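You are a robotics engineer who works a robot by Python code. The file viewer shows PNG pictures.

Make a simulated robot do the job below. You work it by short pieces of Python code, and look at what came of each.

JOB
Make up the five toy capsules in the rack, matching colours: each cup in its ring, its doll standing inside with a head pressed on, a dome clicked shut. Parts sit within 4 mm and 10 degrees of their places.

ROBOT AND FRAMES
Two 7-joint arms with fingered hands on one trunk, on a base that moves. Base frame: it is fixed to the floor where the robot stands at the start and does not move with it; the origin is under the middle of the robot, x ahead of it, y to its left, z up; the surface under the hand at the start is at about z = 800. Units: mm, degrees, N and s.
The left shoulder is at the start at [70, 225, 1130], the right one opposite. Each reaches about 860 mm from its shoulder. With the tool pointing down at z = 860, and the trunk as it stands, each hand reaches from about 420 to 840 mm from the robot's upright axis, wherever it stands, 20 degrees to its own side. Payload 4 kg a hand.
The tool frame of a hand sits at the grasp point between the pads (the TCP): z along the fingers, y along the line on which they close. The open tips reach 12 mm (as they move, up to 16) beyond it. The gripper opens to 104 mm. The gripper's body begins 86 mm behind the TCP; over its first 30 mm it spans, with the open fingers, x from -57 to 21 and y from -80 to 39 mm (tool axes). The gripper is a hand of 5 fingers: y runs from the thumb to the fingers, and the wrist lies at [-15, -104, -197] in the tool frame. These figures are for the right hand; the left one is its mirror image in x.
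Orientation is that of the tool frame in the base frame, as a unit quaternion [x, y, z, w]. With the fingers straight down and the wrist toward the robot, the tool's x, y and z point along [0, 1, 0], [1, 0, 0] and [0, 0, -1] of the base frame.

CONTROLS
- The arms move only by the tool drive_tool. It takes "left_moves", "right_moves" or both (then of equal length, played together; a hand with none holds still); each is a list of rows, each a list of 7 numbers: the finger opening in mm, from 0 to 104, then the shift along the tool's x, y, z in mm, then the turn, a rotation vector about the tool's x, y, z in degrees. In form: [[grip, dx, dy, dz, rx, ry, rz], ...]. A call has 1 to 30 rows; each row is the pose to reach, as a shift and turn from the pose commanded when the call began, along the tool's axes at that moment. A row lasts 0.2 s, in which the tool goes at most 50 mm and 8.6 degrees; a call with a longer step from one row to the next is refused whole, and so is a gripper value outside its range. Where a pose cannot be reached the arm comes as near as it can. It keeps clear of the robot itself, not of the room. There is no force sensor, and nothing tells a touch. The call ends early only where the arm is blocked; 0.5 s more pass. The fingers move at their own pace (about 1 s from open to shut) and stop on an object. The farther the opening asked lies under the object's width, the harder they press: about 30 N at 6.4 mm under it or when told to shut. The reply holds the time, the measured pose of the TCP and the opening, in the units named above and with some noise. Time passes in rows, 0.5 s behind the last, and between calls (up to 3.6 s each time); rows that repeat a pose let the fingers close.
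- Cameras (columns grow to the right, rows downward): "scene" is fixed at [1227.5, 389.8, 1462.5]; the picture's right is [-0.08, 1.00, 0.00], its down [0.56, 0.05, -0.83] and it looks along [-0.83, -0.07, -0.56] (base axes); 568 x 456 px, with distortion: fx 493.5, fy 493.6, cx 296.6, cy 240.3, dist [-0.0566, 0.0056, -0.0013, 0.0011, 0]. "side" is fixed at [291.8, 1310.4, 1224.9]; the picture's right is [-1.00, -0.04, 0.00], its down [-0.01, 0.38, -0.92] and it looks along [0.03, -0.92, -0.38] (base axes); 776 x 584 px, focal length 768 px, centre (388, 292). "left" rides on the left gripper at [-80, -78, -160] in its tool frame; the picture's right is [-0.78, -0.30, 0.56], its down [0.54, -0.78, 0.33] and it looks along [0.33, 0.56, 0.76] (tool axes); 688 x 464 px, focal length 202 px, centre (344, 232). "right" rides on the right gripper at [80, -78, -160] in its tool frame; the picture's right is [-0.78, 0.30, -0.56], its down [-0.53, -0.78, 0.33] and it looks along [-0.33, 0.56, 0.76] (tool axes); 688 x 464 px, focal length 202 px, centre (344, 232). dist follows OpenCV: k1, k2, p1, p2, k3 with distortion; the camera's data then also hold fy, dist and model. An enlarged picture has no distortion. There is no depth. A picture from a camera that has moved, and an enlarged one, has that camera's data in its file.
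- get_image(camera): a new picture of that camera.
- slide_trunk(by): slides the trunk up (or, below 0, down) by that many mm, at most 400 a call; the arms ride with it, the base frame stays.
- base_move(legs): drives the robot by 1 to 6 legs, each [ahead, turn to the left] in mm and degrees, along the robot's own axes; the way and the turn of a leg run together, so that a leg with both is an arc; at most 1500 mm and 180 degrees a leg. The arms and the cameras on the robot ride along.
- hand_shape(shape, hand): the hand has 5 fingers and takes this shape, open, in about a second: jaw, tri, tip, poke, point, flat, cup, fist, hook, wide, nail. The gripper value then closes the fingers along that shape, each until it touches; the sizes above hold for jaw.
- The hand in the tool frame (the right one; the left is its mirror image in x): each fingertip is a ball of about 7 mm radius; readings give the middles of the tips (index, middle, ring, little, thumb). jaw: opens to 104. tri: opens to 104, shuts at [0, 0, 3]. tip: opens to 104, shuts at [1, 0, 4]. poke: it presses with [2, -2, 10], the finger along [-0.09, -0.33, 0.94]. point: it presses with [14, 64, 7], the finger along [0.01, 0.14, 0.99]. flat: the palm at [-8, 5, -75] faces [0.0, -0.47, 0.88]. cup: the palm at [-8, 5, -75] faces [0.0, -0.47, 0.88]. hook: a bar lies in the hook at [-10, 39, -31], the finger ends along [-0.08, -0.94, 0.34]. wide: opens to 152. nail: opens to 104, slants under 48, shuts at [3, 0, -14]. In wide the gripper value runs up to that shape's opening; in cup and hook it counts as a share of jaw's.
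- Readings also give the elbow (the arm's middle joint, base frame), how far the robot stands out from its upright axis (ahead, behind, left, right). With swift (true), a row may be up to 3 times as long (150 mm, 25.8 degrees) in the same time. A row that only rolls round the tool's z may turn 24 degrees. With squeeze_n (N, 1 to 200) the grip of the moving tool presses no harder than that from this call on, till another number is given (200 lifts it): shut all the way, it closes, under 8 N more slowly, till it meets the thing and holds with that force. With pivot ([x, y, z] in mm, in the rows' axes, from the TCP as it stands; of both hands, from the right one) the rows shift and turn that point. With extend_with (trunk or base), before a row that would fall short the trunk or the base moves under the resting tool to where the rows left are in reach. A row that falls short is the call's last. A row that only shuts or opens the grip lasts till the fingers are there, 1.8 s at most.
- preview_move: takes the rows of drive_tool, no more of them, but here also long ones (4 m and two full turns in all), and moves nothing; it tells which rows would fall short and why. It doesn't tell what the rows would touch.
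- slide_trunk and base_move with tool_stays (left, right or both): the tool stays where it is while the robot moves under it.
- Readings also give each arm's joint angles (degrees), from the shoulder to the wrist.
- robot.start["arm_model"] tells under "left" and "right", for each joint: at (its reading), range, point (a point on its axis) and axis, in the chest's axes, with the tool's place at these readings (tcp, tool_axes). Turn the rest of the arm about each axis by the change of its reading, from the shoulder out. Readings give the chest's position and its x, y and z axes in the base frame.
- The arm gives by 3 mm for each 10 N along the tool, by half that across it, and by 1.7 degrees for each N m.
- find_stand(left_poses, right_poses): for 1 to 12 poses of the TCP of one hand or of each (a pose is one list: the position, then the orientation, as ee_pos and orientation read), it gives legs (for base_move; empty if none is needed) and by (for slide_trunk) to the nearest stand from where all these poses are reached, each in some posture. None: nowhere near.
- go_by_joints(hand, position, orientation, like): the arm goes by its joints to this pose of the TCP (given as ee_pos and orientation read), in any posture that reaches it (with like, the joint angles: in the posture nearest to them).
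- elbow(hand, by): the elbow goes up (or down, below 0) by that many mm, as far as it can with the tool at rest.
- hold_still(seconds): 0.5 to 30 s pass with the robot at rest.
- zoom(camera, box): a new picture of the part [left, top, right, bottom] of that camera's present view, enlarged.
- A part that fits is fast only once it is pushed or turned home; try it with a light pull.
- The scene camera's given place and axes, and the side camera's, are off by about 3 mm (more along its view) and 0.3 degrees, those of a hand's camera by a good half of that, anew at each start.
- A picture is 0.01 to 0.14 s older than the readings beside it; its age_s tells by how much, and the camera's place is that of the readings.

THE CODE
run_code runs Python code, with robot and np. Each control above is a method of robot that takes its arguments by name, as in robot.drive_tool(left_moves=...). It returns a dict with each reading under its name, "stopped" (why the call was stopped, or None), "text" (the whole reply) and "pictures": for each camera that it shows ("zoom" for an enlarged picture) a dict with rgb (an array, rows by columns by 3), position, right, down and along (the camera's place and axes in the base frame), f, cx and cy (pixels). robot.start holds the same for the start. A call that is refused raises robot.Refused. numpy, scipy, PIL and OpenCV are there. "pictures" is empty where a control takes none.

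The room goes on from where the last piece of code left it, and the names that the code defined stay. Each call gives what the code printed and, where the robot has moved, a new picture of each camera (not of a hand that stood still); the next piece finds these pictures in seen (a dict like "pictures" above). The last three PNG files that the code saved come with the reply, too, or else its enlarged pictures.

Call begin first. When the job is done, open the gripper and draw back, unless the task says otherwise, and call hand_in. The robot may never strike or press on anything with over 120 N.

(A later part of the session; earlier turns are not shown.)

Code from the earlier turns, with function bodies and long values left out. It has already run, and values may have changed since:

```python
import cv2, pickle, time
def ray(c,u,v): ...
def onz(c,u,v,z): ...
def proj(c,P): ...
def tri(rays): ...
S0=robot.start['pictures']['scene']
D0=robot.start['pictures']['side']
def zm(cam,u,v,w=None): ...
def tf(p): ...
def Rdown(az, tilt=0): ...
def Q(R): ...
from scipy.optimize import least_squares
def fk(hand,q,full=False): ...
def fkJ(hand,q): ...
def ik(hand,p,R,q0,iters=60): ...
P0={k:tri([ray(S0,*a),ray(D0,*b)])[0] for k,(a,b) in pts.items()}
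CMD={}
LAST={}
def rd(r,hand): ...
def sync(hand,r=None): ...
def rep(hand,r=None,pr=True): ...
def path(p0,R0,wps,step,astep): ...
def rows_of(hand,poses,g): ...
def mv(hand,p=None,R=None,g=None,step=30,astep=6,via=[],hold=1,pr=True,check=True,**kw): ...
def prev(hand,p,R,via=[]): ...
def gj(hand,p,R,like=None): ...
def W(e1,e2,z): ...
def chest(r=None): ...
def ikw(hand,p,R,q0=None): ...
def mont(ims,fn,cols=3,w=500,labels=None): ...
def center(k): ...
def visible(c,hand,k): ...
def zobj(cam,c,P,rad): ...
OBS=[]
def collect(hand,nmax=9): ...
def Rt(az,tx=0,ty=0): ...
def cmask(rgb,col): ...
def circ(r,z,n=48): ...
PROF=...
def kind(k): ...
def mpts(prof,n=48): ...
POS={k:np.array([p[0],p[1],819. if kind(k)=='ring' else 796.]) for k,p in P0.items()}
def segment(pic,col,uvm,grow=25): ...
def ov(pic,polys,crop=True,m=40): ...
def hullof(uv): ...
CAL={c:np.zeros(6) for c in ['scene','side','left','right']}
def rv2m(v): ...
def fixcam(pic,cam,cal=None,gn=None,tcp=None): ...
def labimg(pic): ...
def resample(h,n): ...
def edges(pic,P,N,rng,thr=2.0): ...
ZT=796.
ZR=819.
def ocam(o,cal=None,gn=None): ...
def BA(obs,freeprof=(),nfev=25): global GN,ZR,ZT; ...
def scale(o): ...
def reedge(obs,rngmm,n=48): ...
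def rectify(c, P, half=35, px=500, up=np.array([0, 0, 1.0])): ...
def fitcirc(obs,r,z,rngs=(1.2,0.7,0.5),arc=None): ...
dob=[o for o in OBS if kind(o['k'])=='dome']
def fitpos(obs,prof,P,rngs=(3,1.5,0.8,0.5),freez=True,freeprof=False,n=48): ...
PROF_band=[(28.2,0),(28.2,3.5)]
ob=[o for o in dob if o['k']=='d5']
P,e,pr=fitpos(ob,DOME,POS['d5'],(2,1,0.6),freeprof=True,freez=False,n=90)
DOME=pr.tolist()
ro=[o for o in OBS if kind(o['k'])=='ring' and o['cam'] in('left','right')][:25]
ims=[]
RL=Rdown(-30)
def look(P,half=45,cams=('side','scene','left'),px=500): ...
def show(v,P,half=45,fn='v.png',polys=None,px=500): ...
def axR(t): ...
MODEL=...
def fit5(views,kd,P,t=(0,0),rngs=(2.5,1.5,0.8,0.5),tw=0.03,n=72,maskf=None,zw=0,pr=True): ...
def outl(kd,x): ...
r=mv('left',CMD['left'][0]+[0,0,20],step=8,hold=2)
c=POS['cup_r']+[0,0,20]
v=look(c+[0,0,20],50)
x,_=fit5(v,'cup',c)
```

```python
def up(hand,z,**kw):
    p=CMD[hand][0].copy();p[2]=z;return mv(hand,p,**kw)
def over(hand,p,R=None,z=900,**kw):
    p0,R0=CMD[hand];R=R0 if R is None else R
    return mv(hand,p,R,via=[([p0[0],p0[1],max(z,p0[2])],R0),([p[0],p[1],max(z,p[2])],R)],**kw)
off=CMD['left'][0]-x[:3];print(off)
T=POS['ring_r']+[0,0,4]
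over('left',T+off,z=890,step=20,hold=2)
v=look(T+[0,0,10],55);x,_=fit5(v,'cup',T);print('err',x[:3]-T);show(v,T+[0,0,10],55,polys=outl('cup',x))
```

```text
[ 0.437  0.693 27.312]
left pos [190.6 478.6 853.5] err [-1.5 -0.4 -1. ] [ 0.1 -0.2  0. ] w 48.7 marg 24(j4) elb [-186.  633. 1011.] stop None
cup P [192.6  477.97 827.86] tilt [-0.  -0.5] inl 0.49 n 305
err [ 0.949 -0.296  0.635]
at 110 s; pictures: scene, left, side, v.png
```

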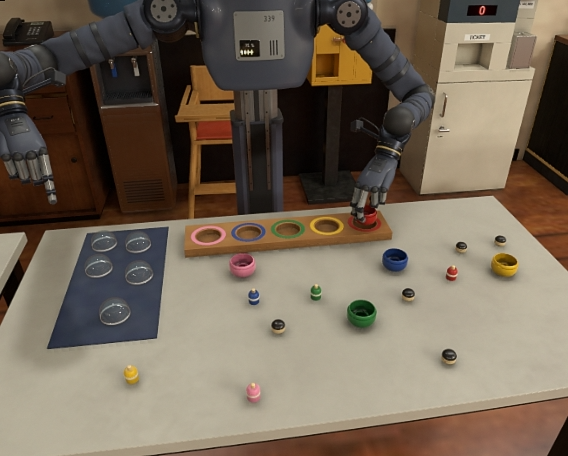

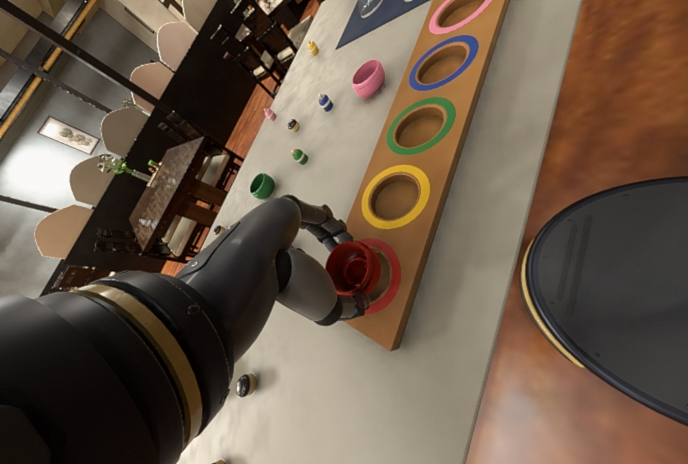

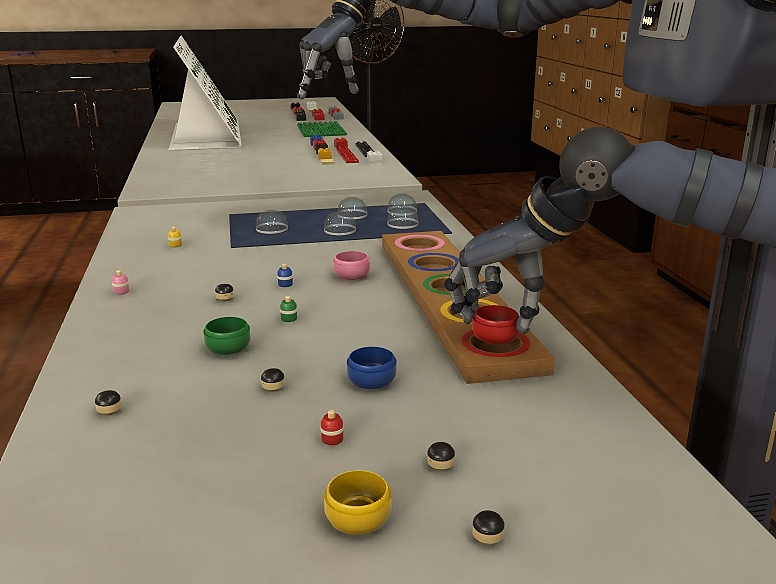

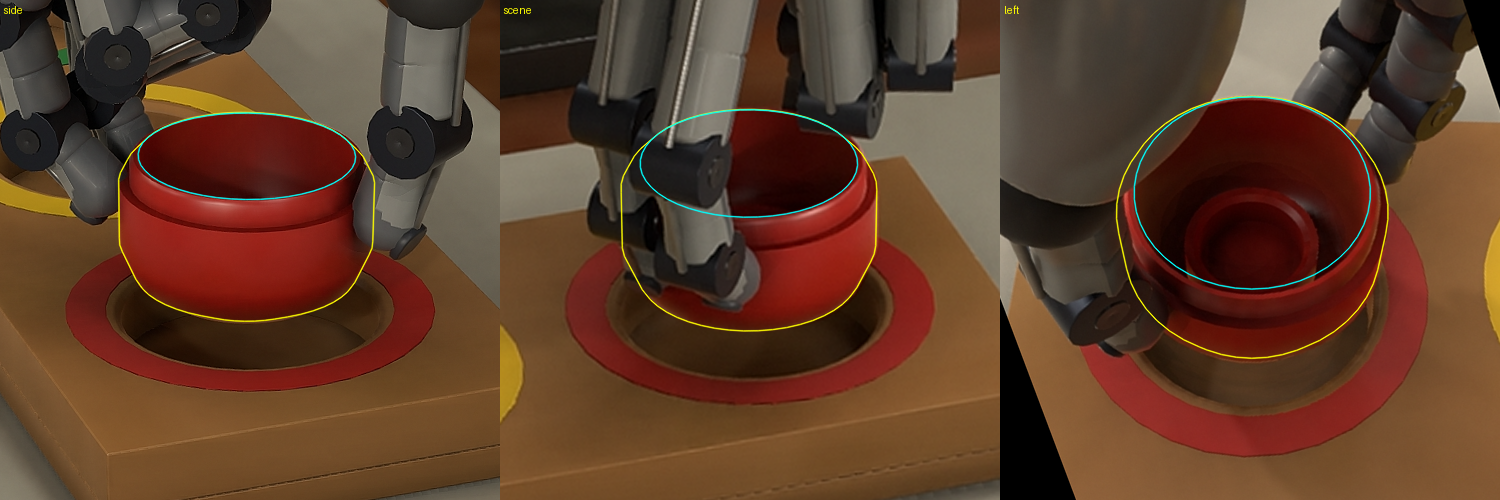

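```python
ZS=ZR-14
p=CMD['left'][0]-[0.6,-0.2,0];p[2]+=ZS+0.5-x[2]
mv('left',p,step=4,hold=2)
mv('left',g=72,hold=0)
up('left',900,step=15)
T=np.r_[POS['ring_r'][:2],ZS]
v=look(T+[0,0,20],55);x,_=fit5(v,'cup',T);print('err',x[:3]-T);show(v,T+[0,0,20],55,polys=outl('cup',x))
for k in v: fit5({k:v[k]},'cup',T,zw=100,tw=30)
```

```text
left pos [191.4 480.5 836.9] err [-0.1  1.3  0.5] [ 0.1 -0.2  0. ] w 48.7 marg 26(j4) elb [-193.  626. 1008.] stop None
left pos [191.5 480.4 837.1] err [0.  1.2 0.7] [ 0.1 -0.2  0. ] w 71.7 marg 26(j4) elb [-193.  626. 1008.] stop None
left pos [189.9 480.4 901.2] err [-1.6  1.2  1.2] [ 0.1 -0.4  0. ] w 71.8 marg 19(j4) elb [-179.  642. 1021.] stop None
cup P [191.53 477.77 808.68] tilt [-2.1  0.3] inl 0.39 n 321
err [-0.118 -0.494 -0.545]
cup P [192.73 477.88 809.22] tilt [-0.  0.] inl 0.50 n 109
cup P [193.04 478.16 809.22] tilt [0. 0.] inl 0.56 n 115
cup P [191.49 479.02 809.22] tilt [-0.  0.] inl 0.67 n 120
at 114 s; pictures: scene, left, side, v.png
```

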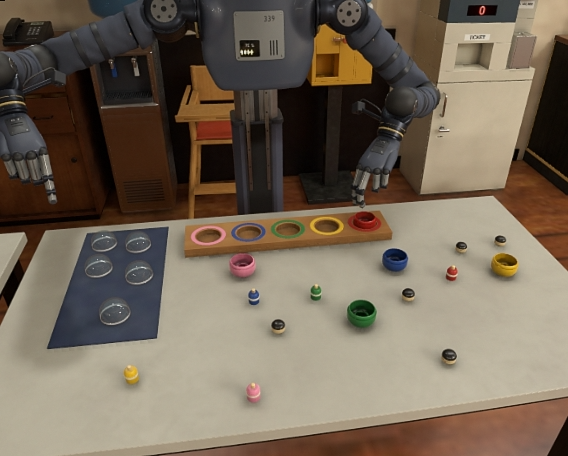

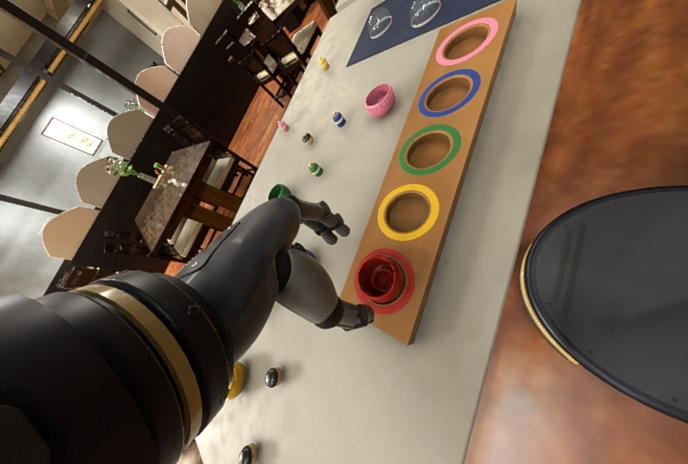

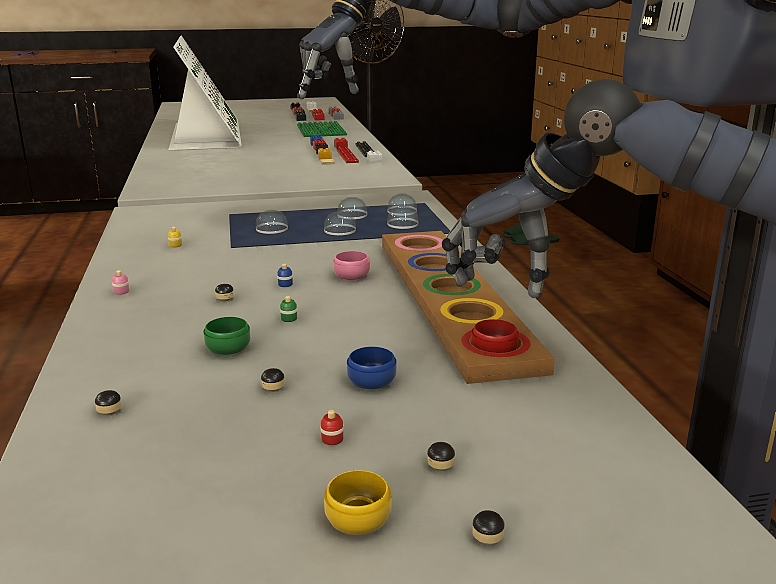

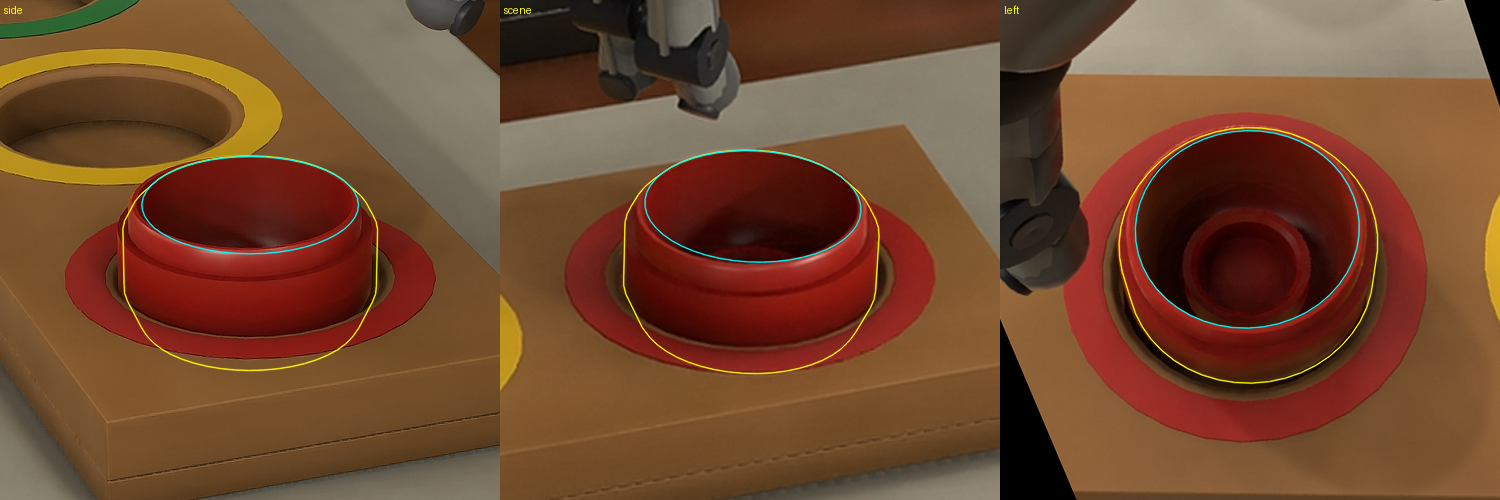

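```python
def grip(hand,g,**kw): return mv(hand,g=g,hold=0,**kw)
IMS=[]
def cup_pick(col,az):
    c=POS['cup_'+col];R=Rdown(az)
    t=prev('left',c+[0,0,27.5],R,via=[(c+[0,0,90],R)]);assert t.startswith('every'),t
    over('left',c+[0,0,70],R,z=900,g=80)
    mv('left',c+[0,0,27.5],step=10,hold=2)
    r=grip('left',0,squeeze_n=10);assert 44<r['left_width']<56
    mv('left',CMD['left'][0]+[0,0,20],step=8,hold=2)
    c=c+[0,0,20];v=look(c+[0,0,20],50);x,inl=fit5(v,'cup',c);IMS.extend(show(v,c+[0,0,20],50,polys=outl('cup',x)))
    assert inl>0.3 and np.abs(x[3:]).max()<4
    return CMD['left'][1].T@(CMD['left'][0]-x[:3])
def cup_place(col,offt,R=RL):
    T=POS['ring_'+col]+[0,0,4]
    over('left',T+R@offt,R,z=900,step=20,hold=2)
    v=look(T+[0,0,10],55,('side','scene'));x,inl=fit5(v,'cup',T);e=x[:3]-T;print('err',e);IMS.extend(show(v,T+[0,0,10],55,polys=outl('cup',x)))
    assert inl>0.25 and np.abs(e).max()<3
    p=CMD['left'][0]-[e[0],e[1],0];p[2]+=ZS+0.5-x[2]
    mv('left',p,step=4,hold=2)
    grip('left',72);up('left',900,step=15)
    T=np.r_[POS['ring_'+col][:2],ZS];v=look(T+[0,0,20],55,('side',));IMS.extend(show(v,T+[0,0,20],55))
for col,az in [('y',-15),('b',-30)]:
    o_=cup_pick(col,az);cup_place(col,o_)
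mont(IMS,'v.png',6,260);IMS=[]
```

```text
left pos [336.8 780.7 869.8] err [ 1.6 -0.5 -1.2] [0.1 0.1 0. ] w 79.9 marg 46(j4) elb [ -22.  654. 1078.] stop None
left pos [335.7 781.7 828.7] err [0.5 0.5 0.2] [0.1 0.1 0. ] w 79.9 marg 38(j4) elb [ -14.  644. 1070.] stop None
left pos [335.6 781.7 828.7] err [0.4 0.5 0.2] [0.2 0.1 0. ] w 49.0 marg 38(j4) elb [ -14.  644. 1070.] stop None
left pos [333.6 781.  848. ] err [-1.6 -0.2 -0.5] [0.2 0.1 0. ] w 48.5 marg 43(j4) elb [ -18.  651. 1073.] stop None
cup P [333.74 780.78 820.33] tilt [ 0.6 -0.1] inl 0.57 n 304
left pos [215.  386.  853.2] err [-0.3 -0.1 -2.2] [0.1 0.1 0.2] w 48.4 marg 23(j4) elb [-135.  589.  975.] stop None
cup P [214.67 385.27 827.16] tilt [-0.1  0.3] inl 0.47 n 217
err [ 0.803 -0.829 -0.063]
left pos [213.9 387.3 838.5] err [-0.6  0.4  0.5] [ 0.2 -0.   0.2] w 48.4 marg 24(j4) elb [-143.  586.  975.] stop None
left pos [214.1 387.3 838.8] err [-0.4  0.4  0.8] [0.1 0.1 0.2] w 71.9 marg 24(j4) elb [-143.  586.  975.] stop None
left pos [214.9 388.7 899.2] err [ 0.4  1.8 -0.8] [0.1 0.1 0.3] w 71.9 marg 18(j4) elb [-122.  597.  983.] stop None
left pos [336.3 541.6 871.8] err [-0.1  0.5  0.8] [0.1 0.1 0.2] w 80.2 marg 47(j6) elb [ -52.  621. 1019.] stop None
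left pos [336.  541.8 829.4] err [-0.4  0.7  0.9] [0.1 0.1 0.2] w 80.2 marg 52(j6) elb [ -55.  611. 1012.] stop None
left pos [336.1 541.9 829.2] err [-0.3  0.8  0.7] [0.1 0.1 0.2] w 49.2 marg 52(j6) elb [ -55.  611. 1012.] stop None
left pos [336.3 542.5 848.3] err [-0.1  1.4 -0.2] [ 0.2 -0.   0.3] w 48.8 marg 49(j6) elb [ -57.  613. 1010.] stop None
cup P [335.39 541.71 822.33] tilt [-0.2  0.9] inl 0.38 n 297
left pos [259.3 200.8 852.1] err [ 0.1  0.1 -1.3] [ 0.2 -0.   0.2] w 48.5 marg 33(j2) elb [-31. 476. 953.] stop None
cup P [259.62 200.72 826.  ] tilt [-0.5  0.2] inl 0.58 n 217
err [ 1.392 -0.551 -1.229]
left pos [256.8 201.8 836.4] err [-1.1  0.6 -0.7] [ 0.2 -0.   0.2] w 48.5 marg 34(j2) elb [-37. 481. 949.] stop None
left pos [256.8 201.6 836.3] err [-1.1  0.4 -0.8] [0.1 0.1 0.2] w 71.1 marg 34(j2) elb [-37. 481. 949.] stop None
left pos [257.4 201.4 899. ] err [-0.5  0.2 -1. ] [ 0.2 -0.   0.2] w 71.2 marg 30(j6) elb [-12. 474. 956.] stop None
at 150 s; pictures: scene, left, side, v.png
```

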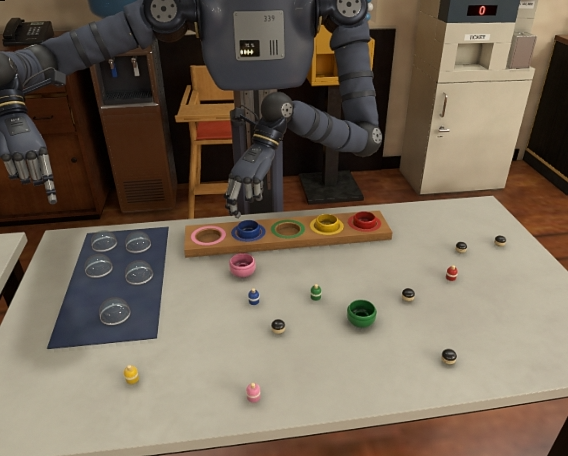

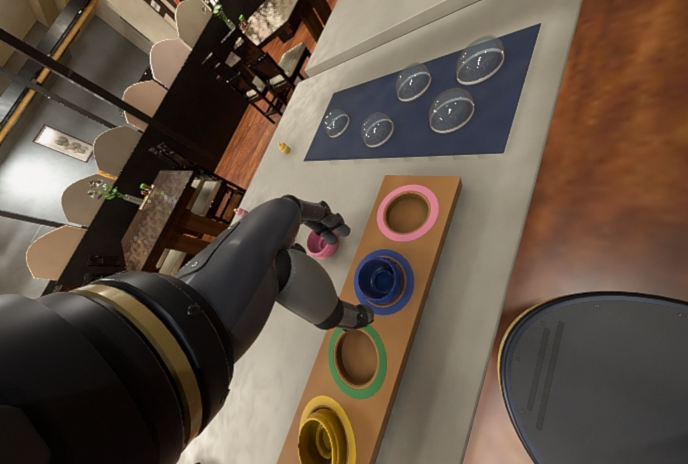

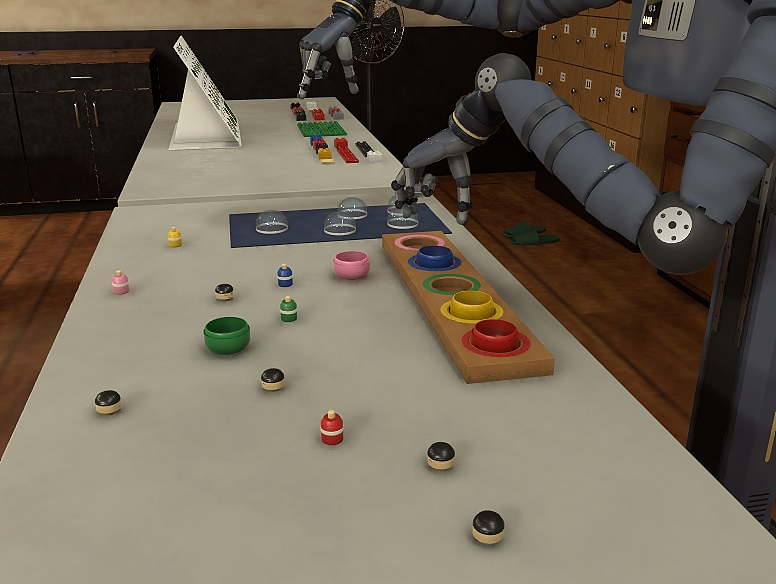

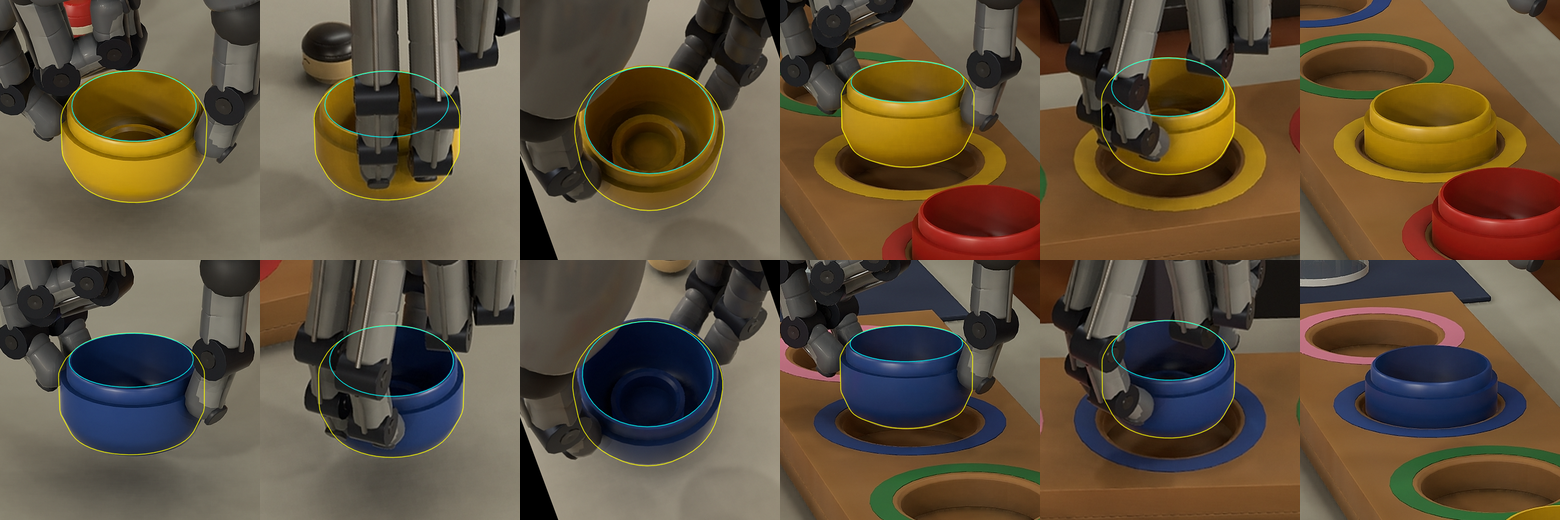

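```python
r=robot.elbow(hand='left',by=90);LAST['r']=r;rep('left')
for col,az in [('p',-30),('g',0)]:
    o_=cup_pick(col,az);cup_place(col,o_)
mont(IMS,'v.png',6,260);IMS=[]
```

```text
left pos [258.2 202.4 898.1] err [ 0.3  1.2 -1.9] [ 0.2 -0.   0.3] w 71.2 marg 31(j4) elb [  61.  550. 1044.] stop None
left pos [384.6 208.9 872.2] err [-0.1  0.8  1.2] [0.1 0.1 0.2] w 79.1 marg 34(j2) elb [ 102.  515. 1070.] stop None
left pos [384.6 208.4 827.4] err [-0.1  0.3 -1.1] [0.1 0.1 0.2] w 79.1 marg 33(j2) elb [  95.  506. 1050.] stop None
left pos [384.7 208.6 827.7] err [-0.   0.5 -0.8] [ 0.2 -0.   0.2] w 48.6 marg 33(j2) elb [  95.  506. 1050.] stop None
left pos [386.1 206.6 847.3] err [ 1.4 -1.5 -1.2] [ 0.2 -0.   0.2] w 48.0 marg 33(j2) elb [  97.  506. 1055.] stop None
cup P [385.79 208.68 821.08] tilt [-0.1 -1. ] inl 0.46 n 313
left pos [281.3 107.2 854.2] err [ 1.9 -1.2 -0.5] [ 0.2 -0.   0.2] w 47.7 marg 26(j2) elb [  88.  461. 1028.] stop None
cup P [281.28 106.75 827.47] tilt [-0.6  0. ] inl 0.56 n 221
err [ 0.86  -2.171  0.251]
left pos [280.1 110.7 837. ] err [1.6 0.2 0.1] [0.1 0.1 0.2] w 47.9 marg 27(j2) elb [  84.  463. 1022.] stop None
left pos [279.7 110.4 836.1] err [ 1.2 -0.1 -0.8] [ 0.2 -0.   0.3] w 72.1 marg 27(j2) elb [  84.  465. 1024.] stop None
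left pos [278.8 110.9 899.7] err [ 0.3  0.4 -0.3] [0.1 0.1 0.3] w 72.1 marg 26(j2) elb [ 104.  469. 1048.] stop None
left pos [518.1 463.1 870.8] err [ 0.1  0.8 -0.2] [-0.2 -0.2  0.2] w 80.2 marg 39(j2) elb [ 113.  545. 1103.] stop None
left pos [516.7 463.4 828.8] err [-1.3  1.1  0.3] [-0.2 -0.2  0.2] w 80.2 marg 36(j2) elb [ 114.  526. 1089.] stop None
left pos [516.8 463.5 828.9] err [-1.2  1.2  0.4] [-0.2 -0.2  0.2] w 48.6 marg 36(j2) elb [ 114.  526. 1089.] stop None
left pos [517.9 463.  847.6] err [-0.1  0.7 -0.9] [-0.2 -0.2  0.2] w 48.0 marg 37(j2) elb [ 112.  532. 1099.] stop None
cup P [518.64 462.05 820.74] tilt [ 0.7 -0.3] inl 0.51 n 293
left pos [236. 294. 855.] err [ 0.4 -0.1  0. ] [-0.1  0.1 -0.2] w 47.8 marg 26(j4) elb [ -10.  622. 1048.] stop None
cup P [236.5  293.4  827.68] tilt [ 0.2 -0.2] inl 0.57 n 219
err [ 0.467 -0.191  0.455]
left pos [235.8 293.1 837.5] err [ 0.6 -1.2  0.5] [-0.1  0.1 -0.2] w 47.8 marg 28(j4) elb [ -14.  619. 1041.] stop None
left pos [235.9 293.1 837.5] err [ 0.7 -1.2  0.5] [-0.1  0.1 -0.2] w 71.5 marg 28(j4) elb [ -14.  619. 1041.] stop None
left pos [234.4 292.2 899.1] err [-0.8 -2.1 -0.9] [-0.1  0.1 -0.2] w 71.5 marg 21(j4) elb [   4.  629. 1062.] stop None
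at 184 s; pictures: scene, left, side, v.png
```

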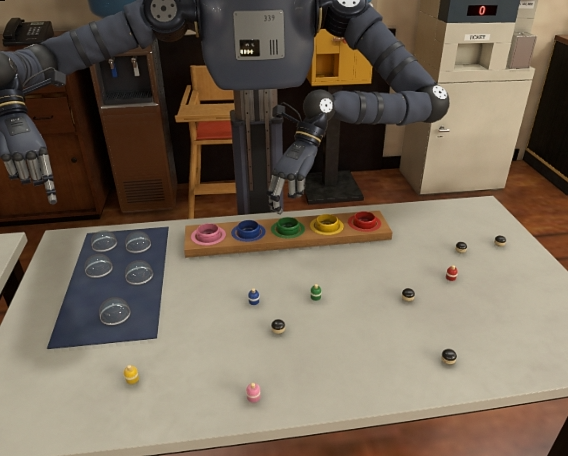

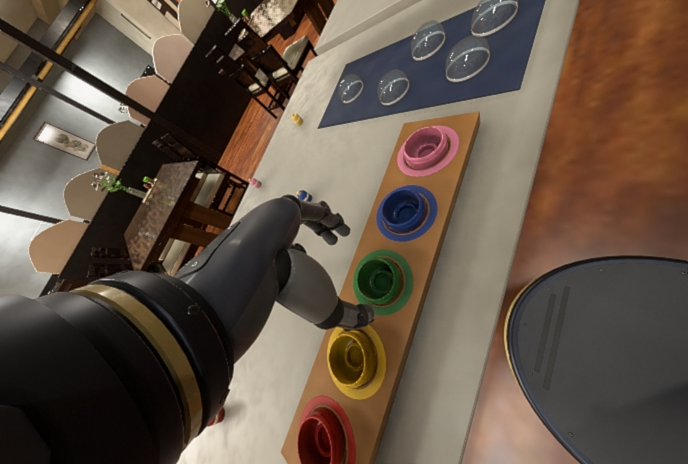

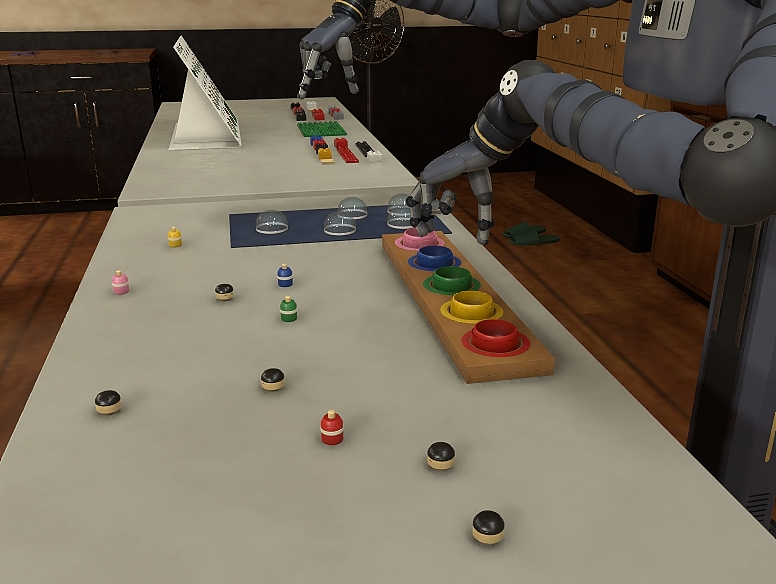

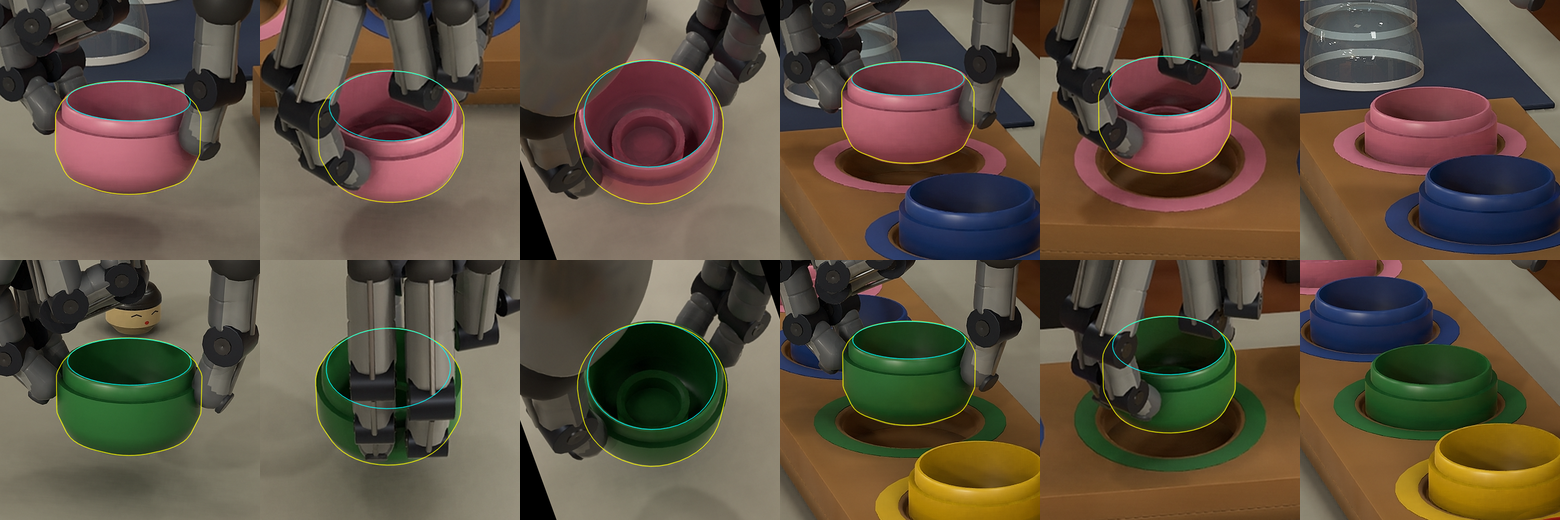

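```python
over('left',POS['doll_r']+[0,0,110],Rdown(-30),z=910)
MODEL['seat']=dict(prof=[(27.9,14),(27.94,25.83),(26.0,29.5),(24.5,31.9)],circ=[(23.68,31.98,None),(27.95,25.85,'near')])
def uppermask(nm,c,A,N): return np.ones(len(A),bool)
SEAT={};ims=[]
for col in 'rygbp':
    T=np.r_[POS['ring_'+col][:2],ZS];v=look(T+[0,0,20],50,('side','scene'))
    xr,_=fit5(v,'ring',POS['ring_'+col],tw=30,rngs=(1,0.5),pr=False)
    x,inl=fit5(v,'seat',T,rngs=(1.5,0.8,0.5),tw=0.3,pr=False);x2,inl2=fit5(v,'seat',T,rngs=(1.5,0.8,0.5),tw=30,pr=False)
    print(col,'ring d',xr[:3]-POS['ring_'+col],'cup',x[:3]-T,x[3:],round(inl,2),'level',x2[:3]-T,round(inl2,2));SEAT[col]=x2[:3]
    ims+=show(v,T+[0,0,20],48,polys=outl('seat',x2))
mont(ims,'v.png',4,380)
robot.hand_shape(shape='tip',hand='left')
A=[];lab=[]
for g in [30,20,15,11,8]:
    r=grip('left',g,pr=False);r=robot.hold_still(seconds=1);print(g,r['left_width'],r['left_fingertips'][0],r['left_fingertips'][4])
    P=CMD['left'][0]+[0,0,5];v=look(P,35,('side','left'));A+=show(v,P,35,fn='t.png')
mont(A[::2]+A[1::2],'t.png',5,310)
```

```text
left pos [369.  660.1 909.8] err [-0.2 -0.9 -1.2] [-0.1  0.1 -0.2] w 71.5 marg 59(j6) elb [ -20.  686. 1139.] stop None
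r ring d [-0.023 -0.044 -0.274] cup [ 1.134 -0.179 -0.136] [-0.119  0.018] 0.62 level [ 1.146 -0.115 -0.132] 0.62
y ring d [0.005 0.07  0.187] cup [-0.083  0.264 -0.149] [-0.279  0.016] 0.58 level [-0.079  0.448 -0.157] 0.62
g ring d [-0.001  0.084 -0.241] cup [-0.491  0.173 -0.122] [-0.266  0.022] 0.6 level [-0.48   0.332 -0.128] 0.58
b ring d [-0.002  0.013 -0.257] cup [-0.501 -0.054 -0.183] [-0.133  0.004] 0.59 level [-0.507  0.003 -0.167] 0.59
p ring d [0.077 0.272 0.149] cup [-0.364  0.652 -0.15 ] [-0.308  0.117] 0.57 level [-0.315  0.777 -0.245] 0.56
30 27.2 [0.3, 21.8, 4.3] [-0.2, -23.6, 2.8]
20 20.2 [0.1, 16.5, 4.0] [0.7, -18.3, 3.8]
15 14.3 [-1.8, 13.2, 4.0] [0.2, -15.6, 3.0]
11 10.7 [-1.6, 13.1, 4.1] [-0.9, -13.5, 2.4]
8 7.7 [-1.0, 10.4, 4.2] [-0.5, -11.6, 3.2]
at 199 s; pictures: scene, left, side, v.png, t.png
```

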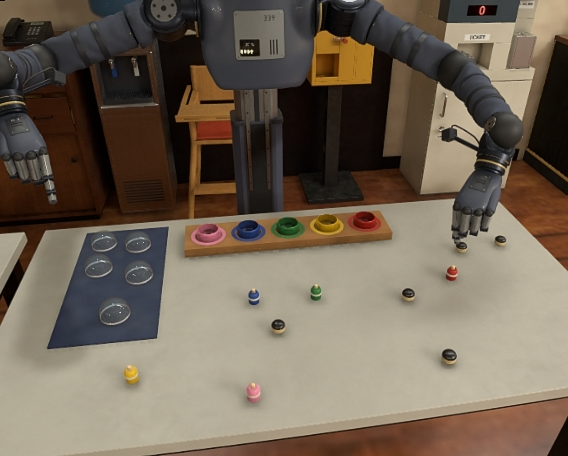

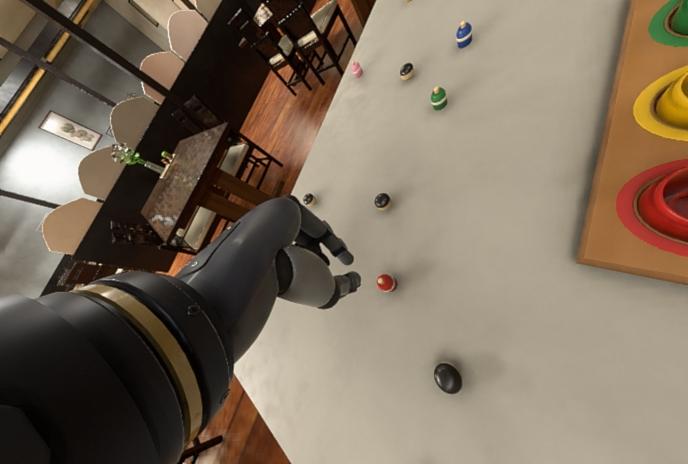

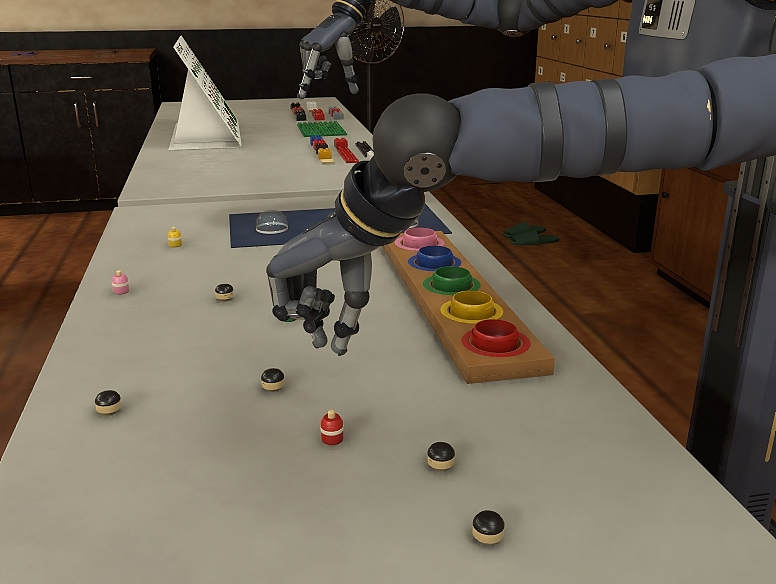

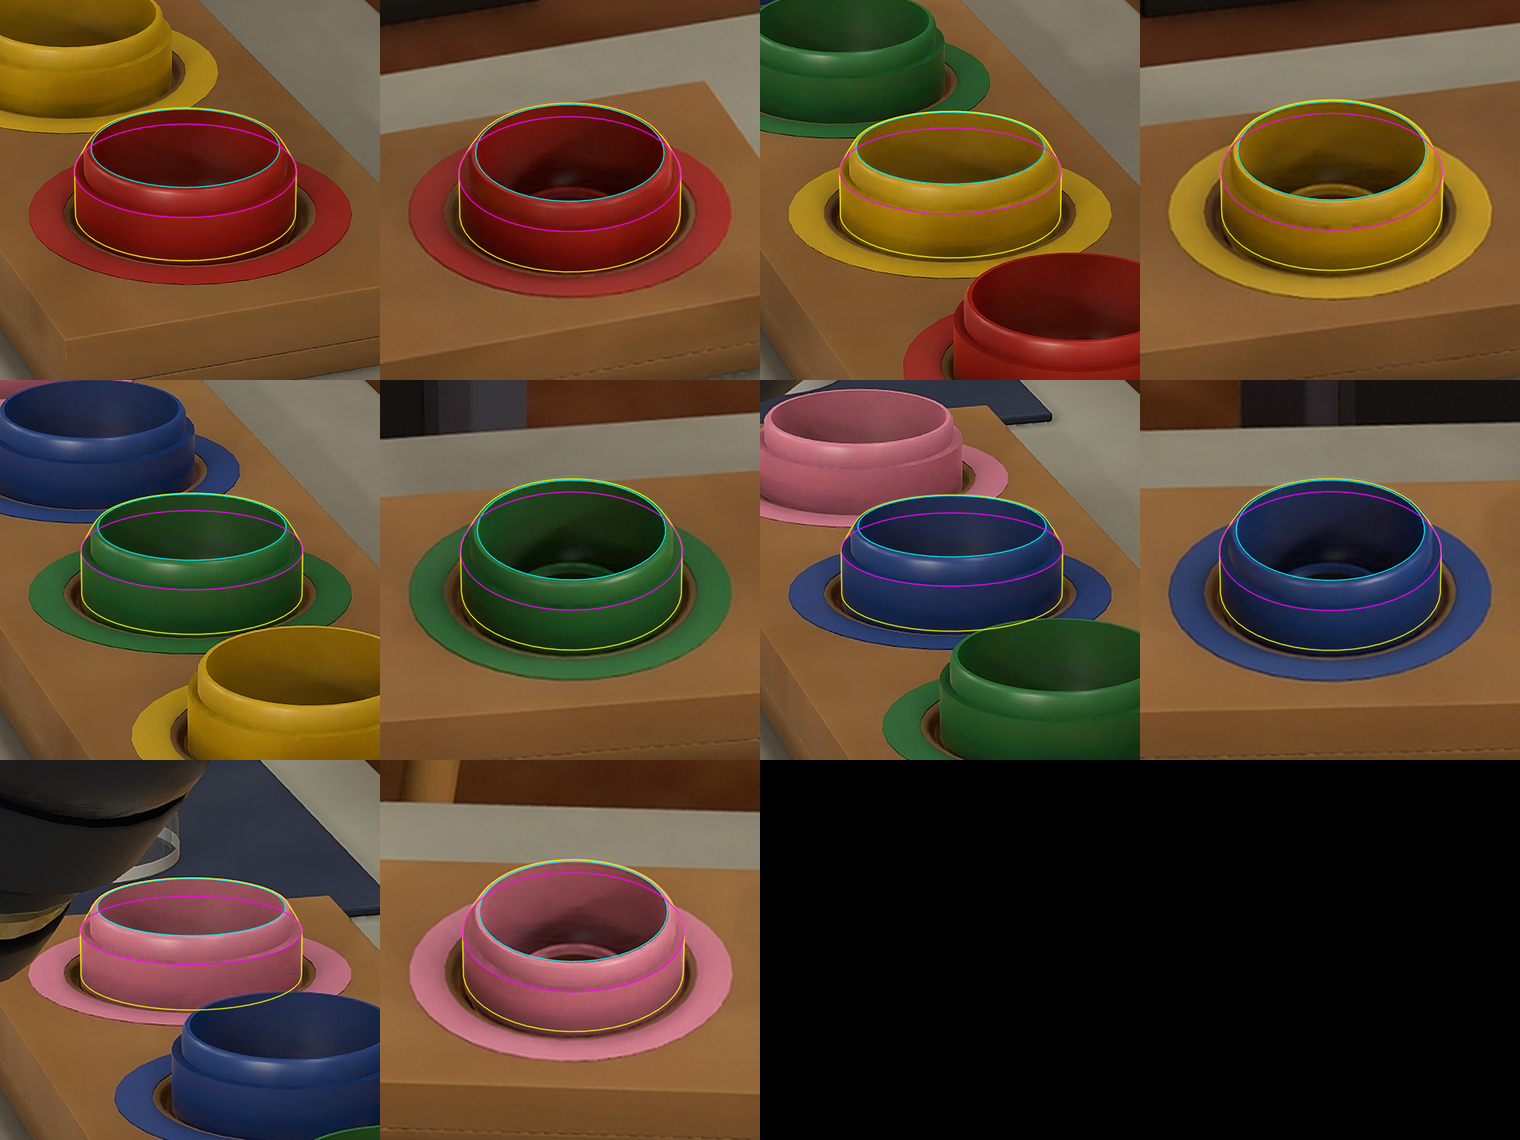

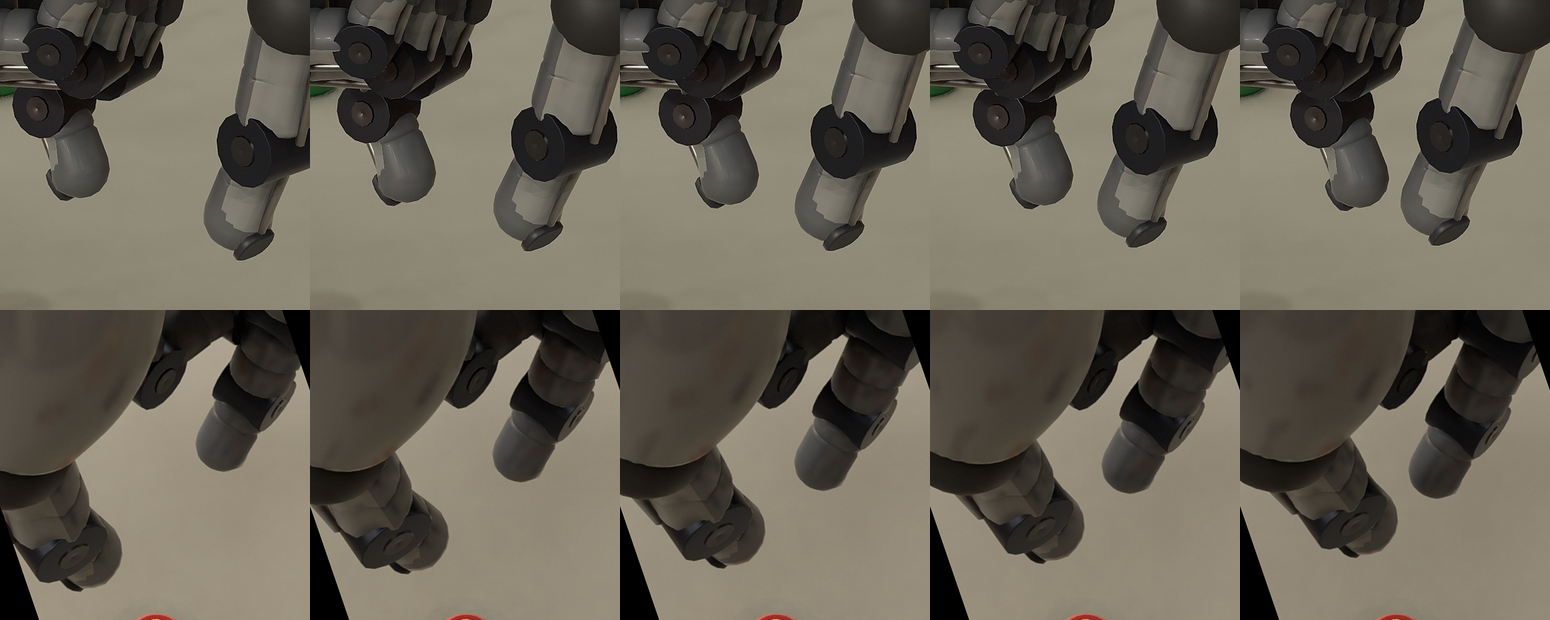

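```python
def ball(c,P,r):
    a=P-c['position'];a/=np.linalg.norm(a);u=np.cross(a,[0,0,1]);u/=np.linalg.norm(u);w=np.cross(a,u);t=np.arange(40)*2*np.pi/40
    return proj(c,P+r*(np.outer(np.cos(t),u)+np.outer(np.sin(t),w)))
def tipsW(hand,r=None,pose=None):
    r=r or LAST['r'];p,R=pose or rd(r,hand);return [p+R@np.array(t) for t in r[hand+'_fingertips']]
def campose(hand,views):
    pass
R=Rdown(-15);c=POS['doll_r']
grip('left',18)
mv('left',c+[0,0,60]+R@[0.7,0.7,0],R,step=12)
r=mv('left',c+[0,0,38]+R@[0.7,0.7,0],R,step=5,hold=2);print(r['left_fingertips'])
P=c+[0,0,28];v=look(P,28)
x,_=fit5({'left':v['left']},'doll',c,tw=30,zw=0);print('seen by hand cam minus true',x[:3]-c)
x,_=fit5({k:v[k] for k in('side','scene')},'doll',c,tw=30);print('fixed',x[:3]-c)
T=tipsW('left');show(v,P,28,polys=lambda cc:[ball(cc,T[0],7),ball(cc,T[4],7)]+outl('doll',x)(cc))
```

```text
left pos [369.  660.1 909.6] err [-0.2 -0.9 -1.4] [-0.1  0.1 -0.2] w 16.3 marg 59(j6) elb [ -20.  686. 1139.] stop None
left pos [369.4 660.7 859.1] err [-0.6 -0.8 -1.9] [-0.  -0.2  0. ] w 17.7 marg 66(j4) elb [ -26.  687. 1125.] stop None
left pos [369.  662.9 838.3] err [-1.   1.4 -0.7] [-0.  -0.2 -0.1] w 17.7 marg 63(j4) elb [ -28.  682. 1114.] stop None
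[[-0.5, 15.4, 4.2], [7.2, -4.7, -47.6], [25.6, -6.8, -55.1], [36.9, -7.8, -62.6], [-0.4, -16.8, 2.7]]
doll P [368.76 660.34 800.95] tilt [-0. -0.] inl 0.83 n 87
seen by hand cam minus true [-0.42  -0.619 -0.056]
doll P [369.19 660.98 800.96] tilt [0. 0.] inl 0.75 n 171
fixed [ 0.013  0.018 -0.052]
at 203 s; pictures: scene, left, side, v.png
```

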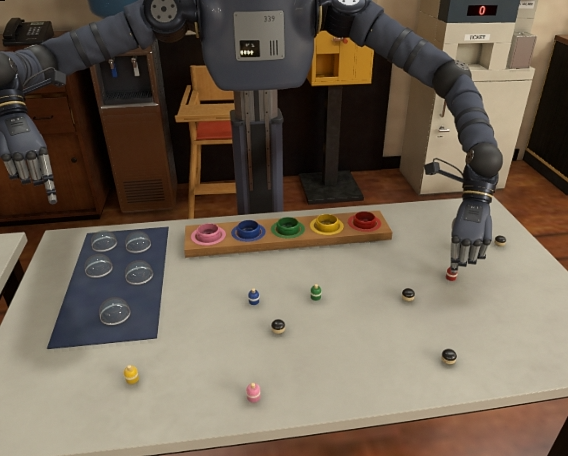

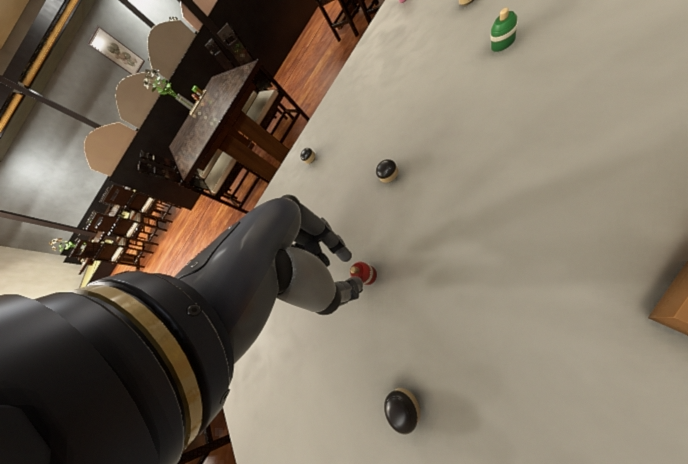

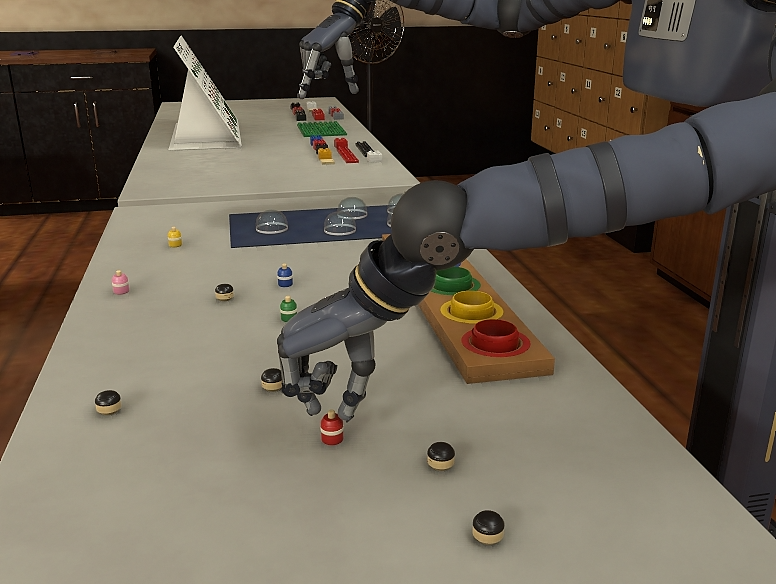

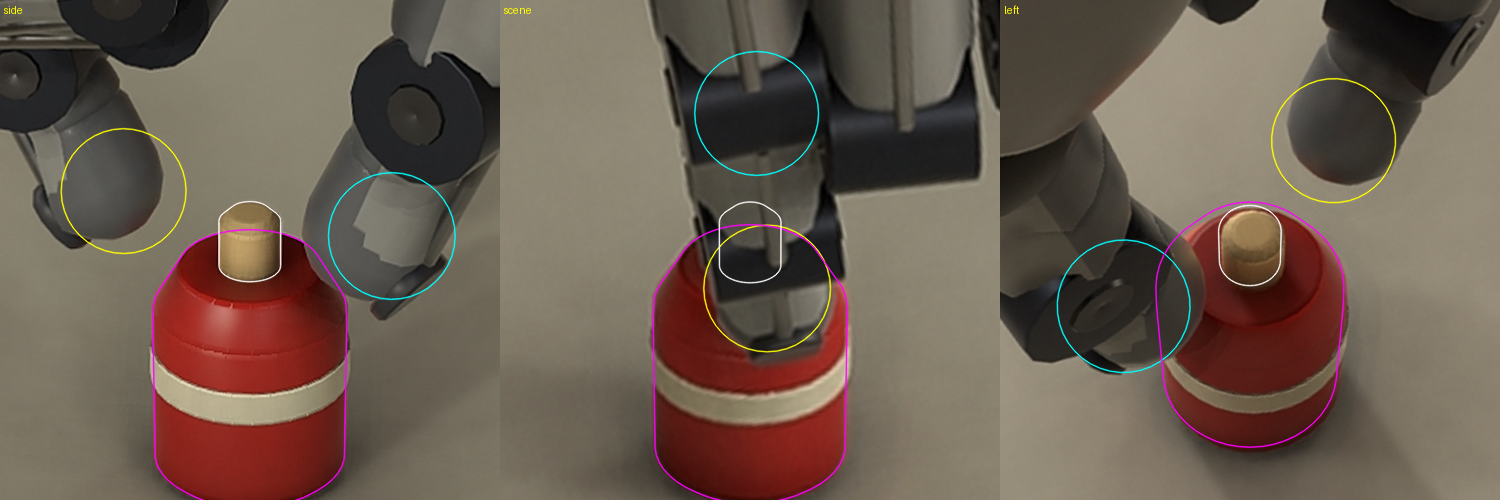

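```python
def fitball(views,P,r,arcs,rngs=(2,1,0.5),rw=1.0):
    x=np.r_[P,r].astype(float);r0=r
    for rng in rngs:
        D=[]
        for nm,c in views.items():
            if nm not in arcs: continue
            a0,a1=arcs[nm];t=np.radians(np.linspace(a0,a1,24));N=np.stack([np.cos(t),np.sin(t)],1)
            sc=c['f']/((x[:3]-c['position'])@c['along']);A=proj(c,x[:3])+N*x[3]*sc
            M,ok=edges(c,A,N,max(3,rng*sc),1.0);D.append((c,sc,M[ok]))
        f=lambda x:np.r_[np.concatenate([np.linalg.norm(M-proj(c,x[:3]),axis=1)/sc-x[3] for c,sc,M in D]),(x[3]-r0)*rw]
        s=least_squares(f,x,loss='cauchy',f_scale=max(.1,rng/5));x=s.x
    return x,np.median(np.abs(s.fun))
vr={k:rectify(v[k],P,28,500) for k in v}
xl,_=fit5({'left':v['left']},'doll',c,tw=30,zw=0)
vr['left']['position']=vr['left']['position']-(xl[:3]-c)
pi,_=tri([ray(vr['side'],110,187),ray(vr['left'],342,131),ray(vr['scene'],273,290)]);print(pi,_)
pt,_=tri([ray(vr['side'],373,234),ray(vr['left'],135,298)]);print(pt,_)
bi,e=fitball(vr,pi,6,{'side':(-10,100),'left':(50,200),'scene':(0,40)});print(bi,e)
bt,e=fitball(vr,pt,7.3,{'side':(100,190),'left':(-30,80)});print(bt,e)
p,Rr=rd(LAST['r'],'left');p=p-(xl[:3]-c)
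print('tool frame',Rr.T@(bi[:3]-p),Rr.T@(bt[:3]-p));print('rel doll',R.T@(bi[:3]-c),R.T@(bt[:3]-c))
mont([ov(cc,[ball(cc,bi[:3],bi[3]),ball(cc,bt[:3],bt[3])],crop=False) for cc in vr.values()],'v.png',3,500)
```

```text
doll P [368.76 660.34 800.95] tilt [-0. -0.] inl 0.83 n 87
[385.29  658.637 834.856] [np.float64(0.1267606721661564), np.float64(0.10769684902105618), np.float64(0.07841115255012074)]
[354.659 667.    835.672] [np.float64(0.12097870545615269), np.float64(0.12097870545632237)]
[385.352 658.536 835.059   5.976] 0.07287030592426103
[355.025 667.181 836.004   7.486] 0.05478740286635997
tool frame [-0.658 16.671  3.343] [ -0.218 -14.858   2.31 ]
rel doll [  1.848  16.252 -34.052] [  2.349 -15.279 -34.997]
at 203 s; pictures: v.png
```

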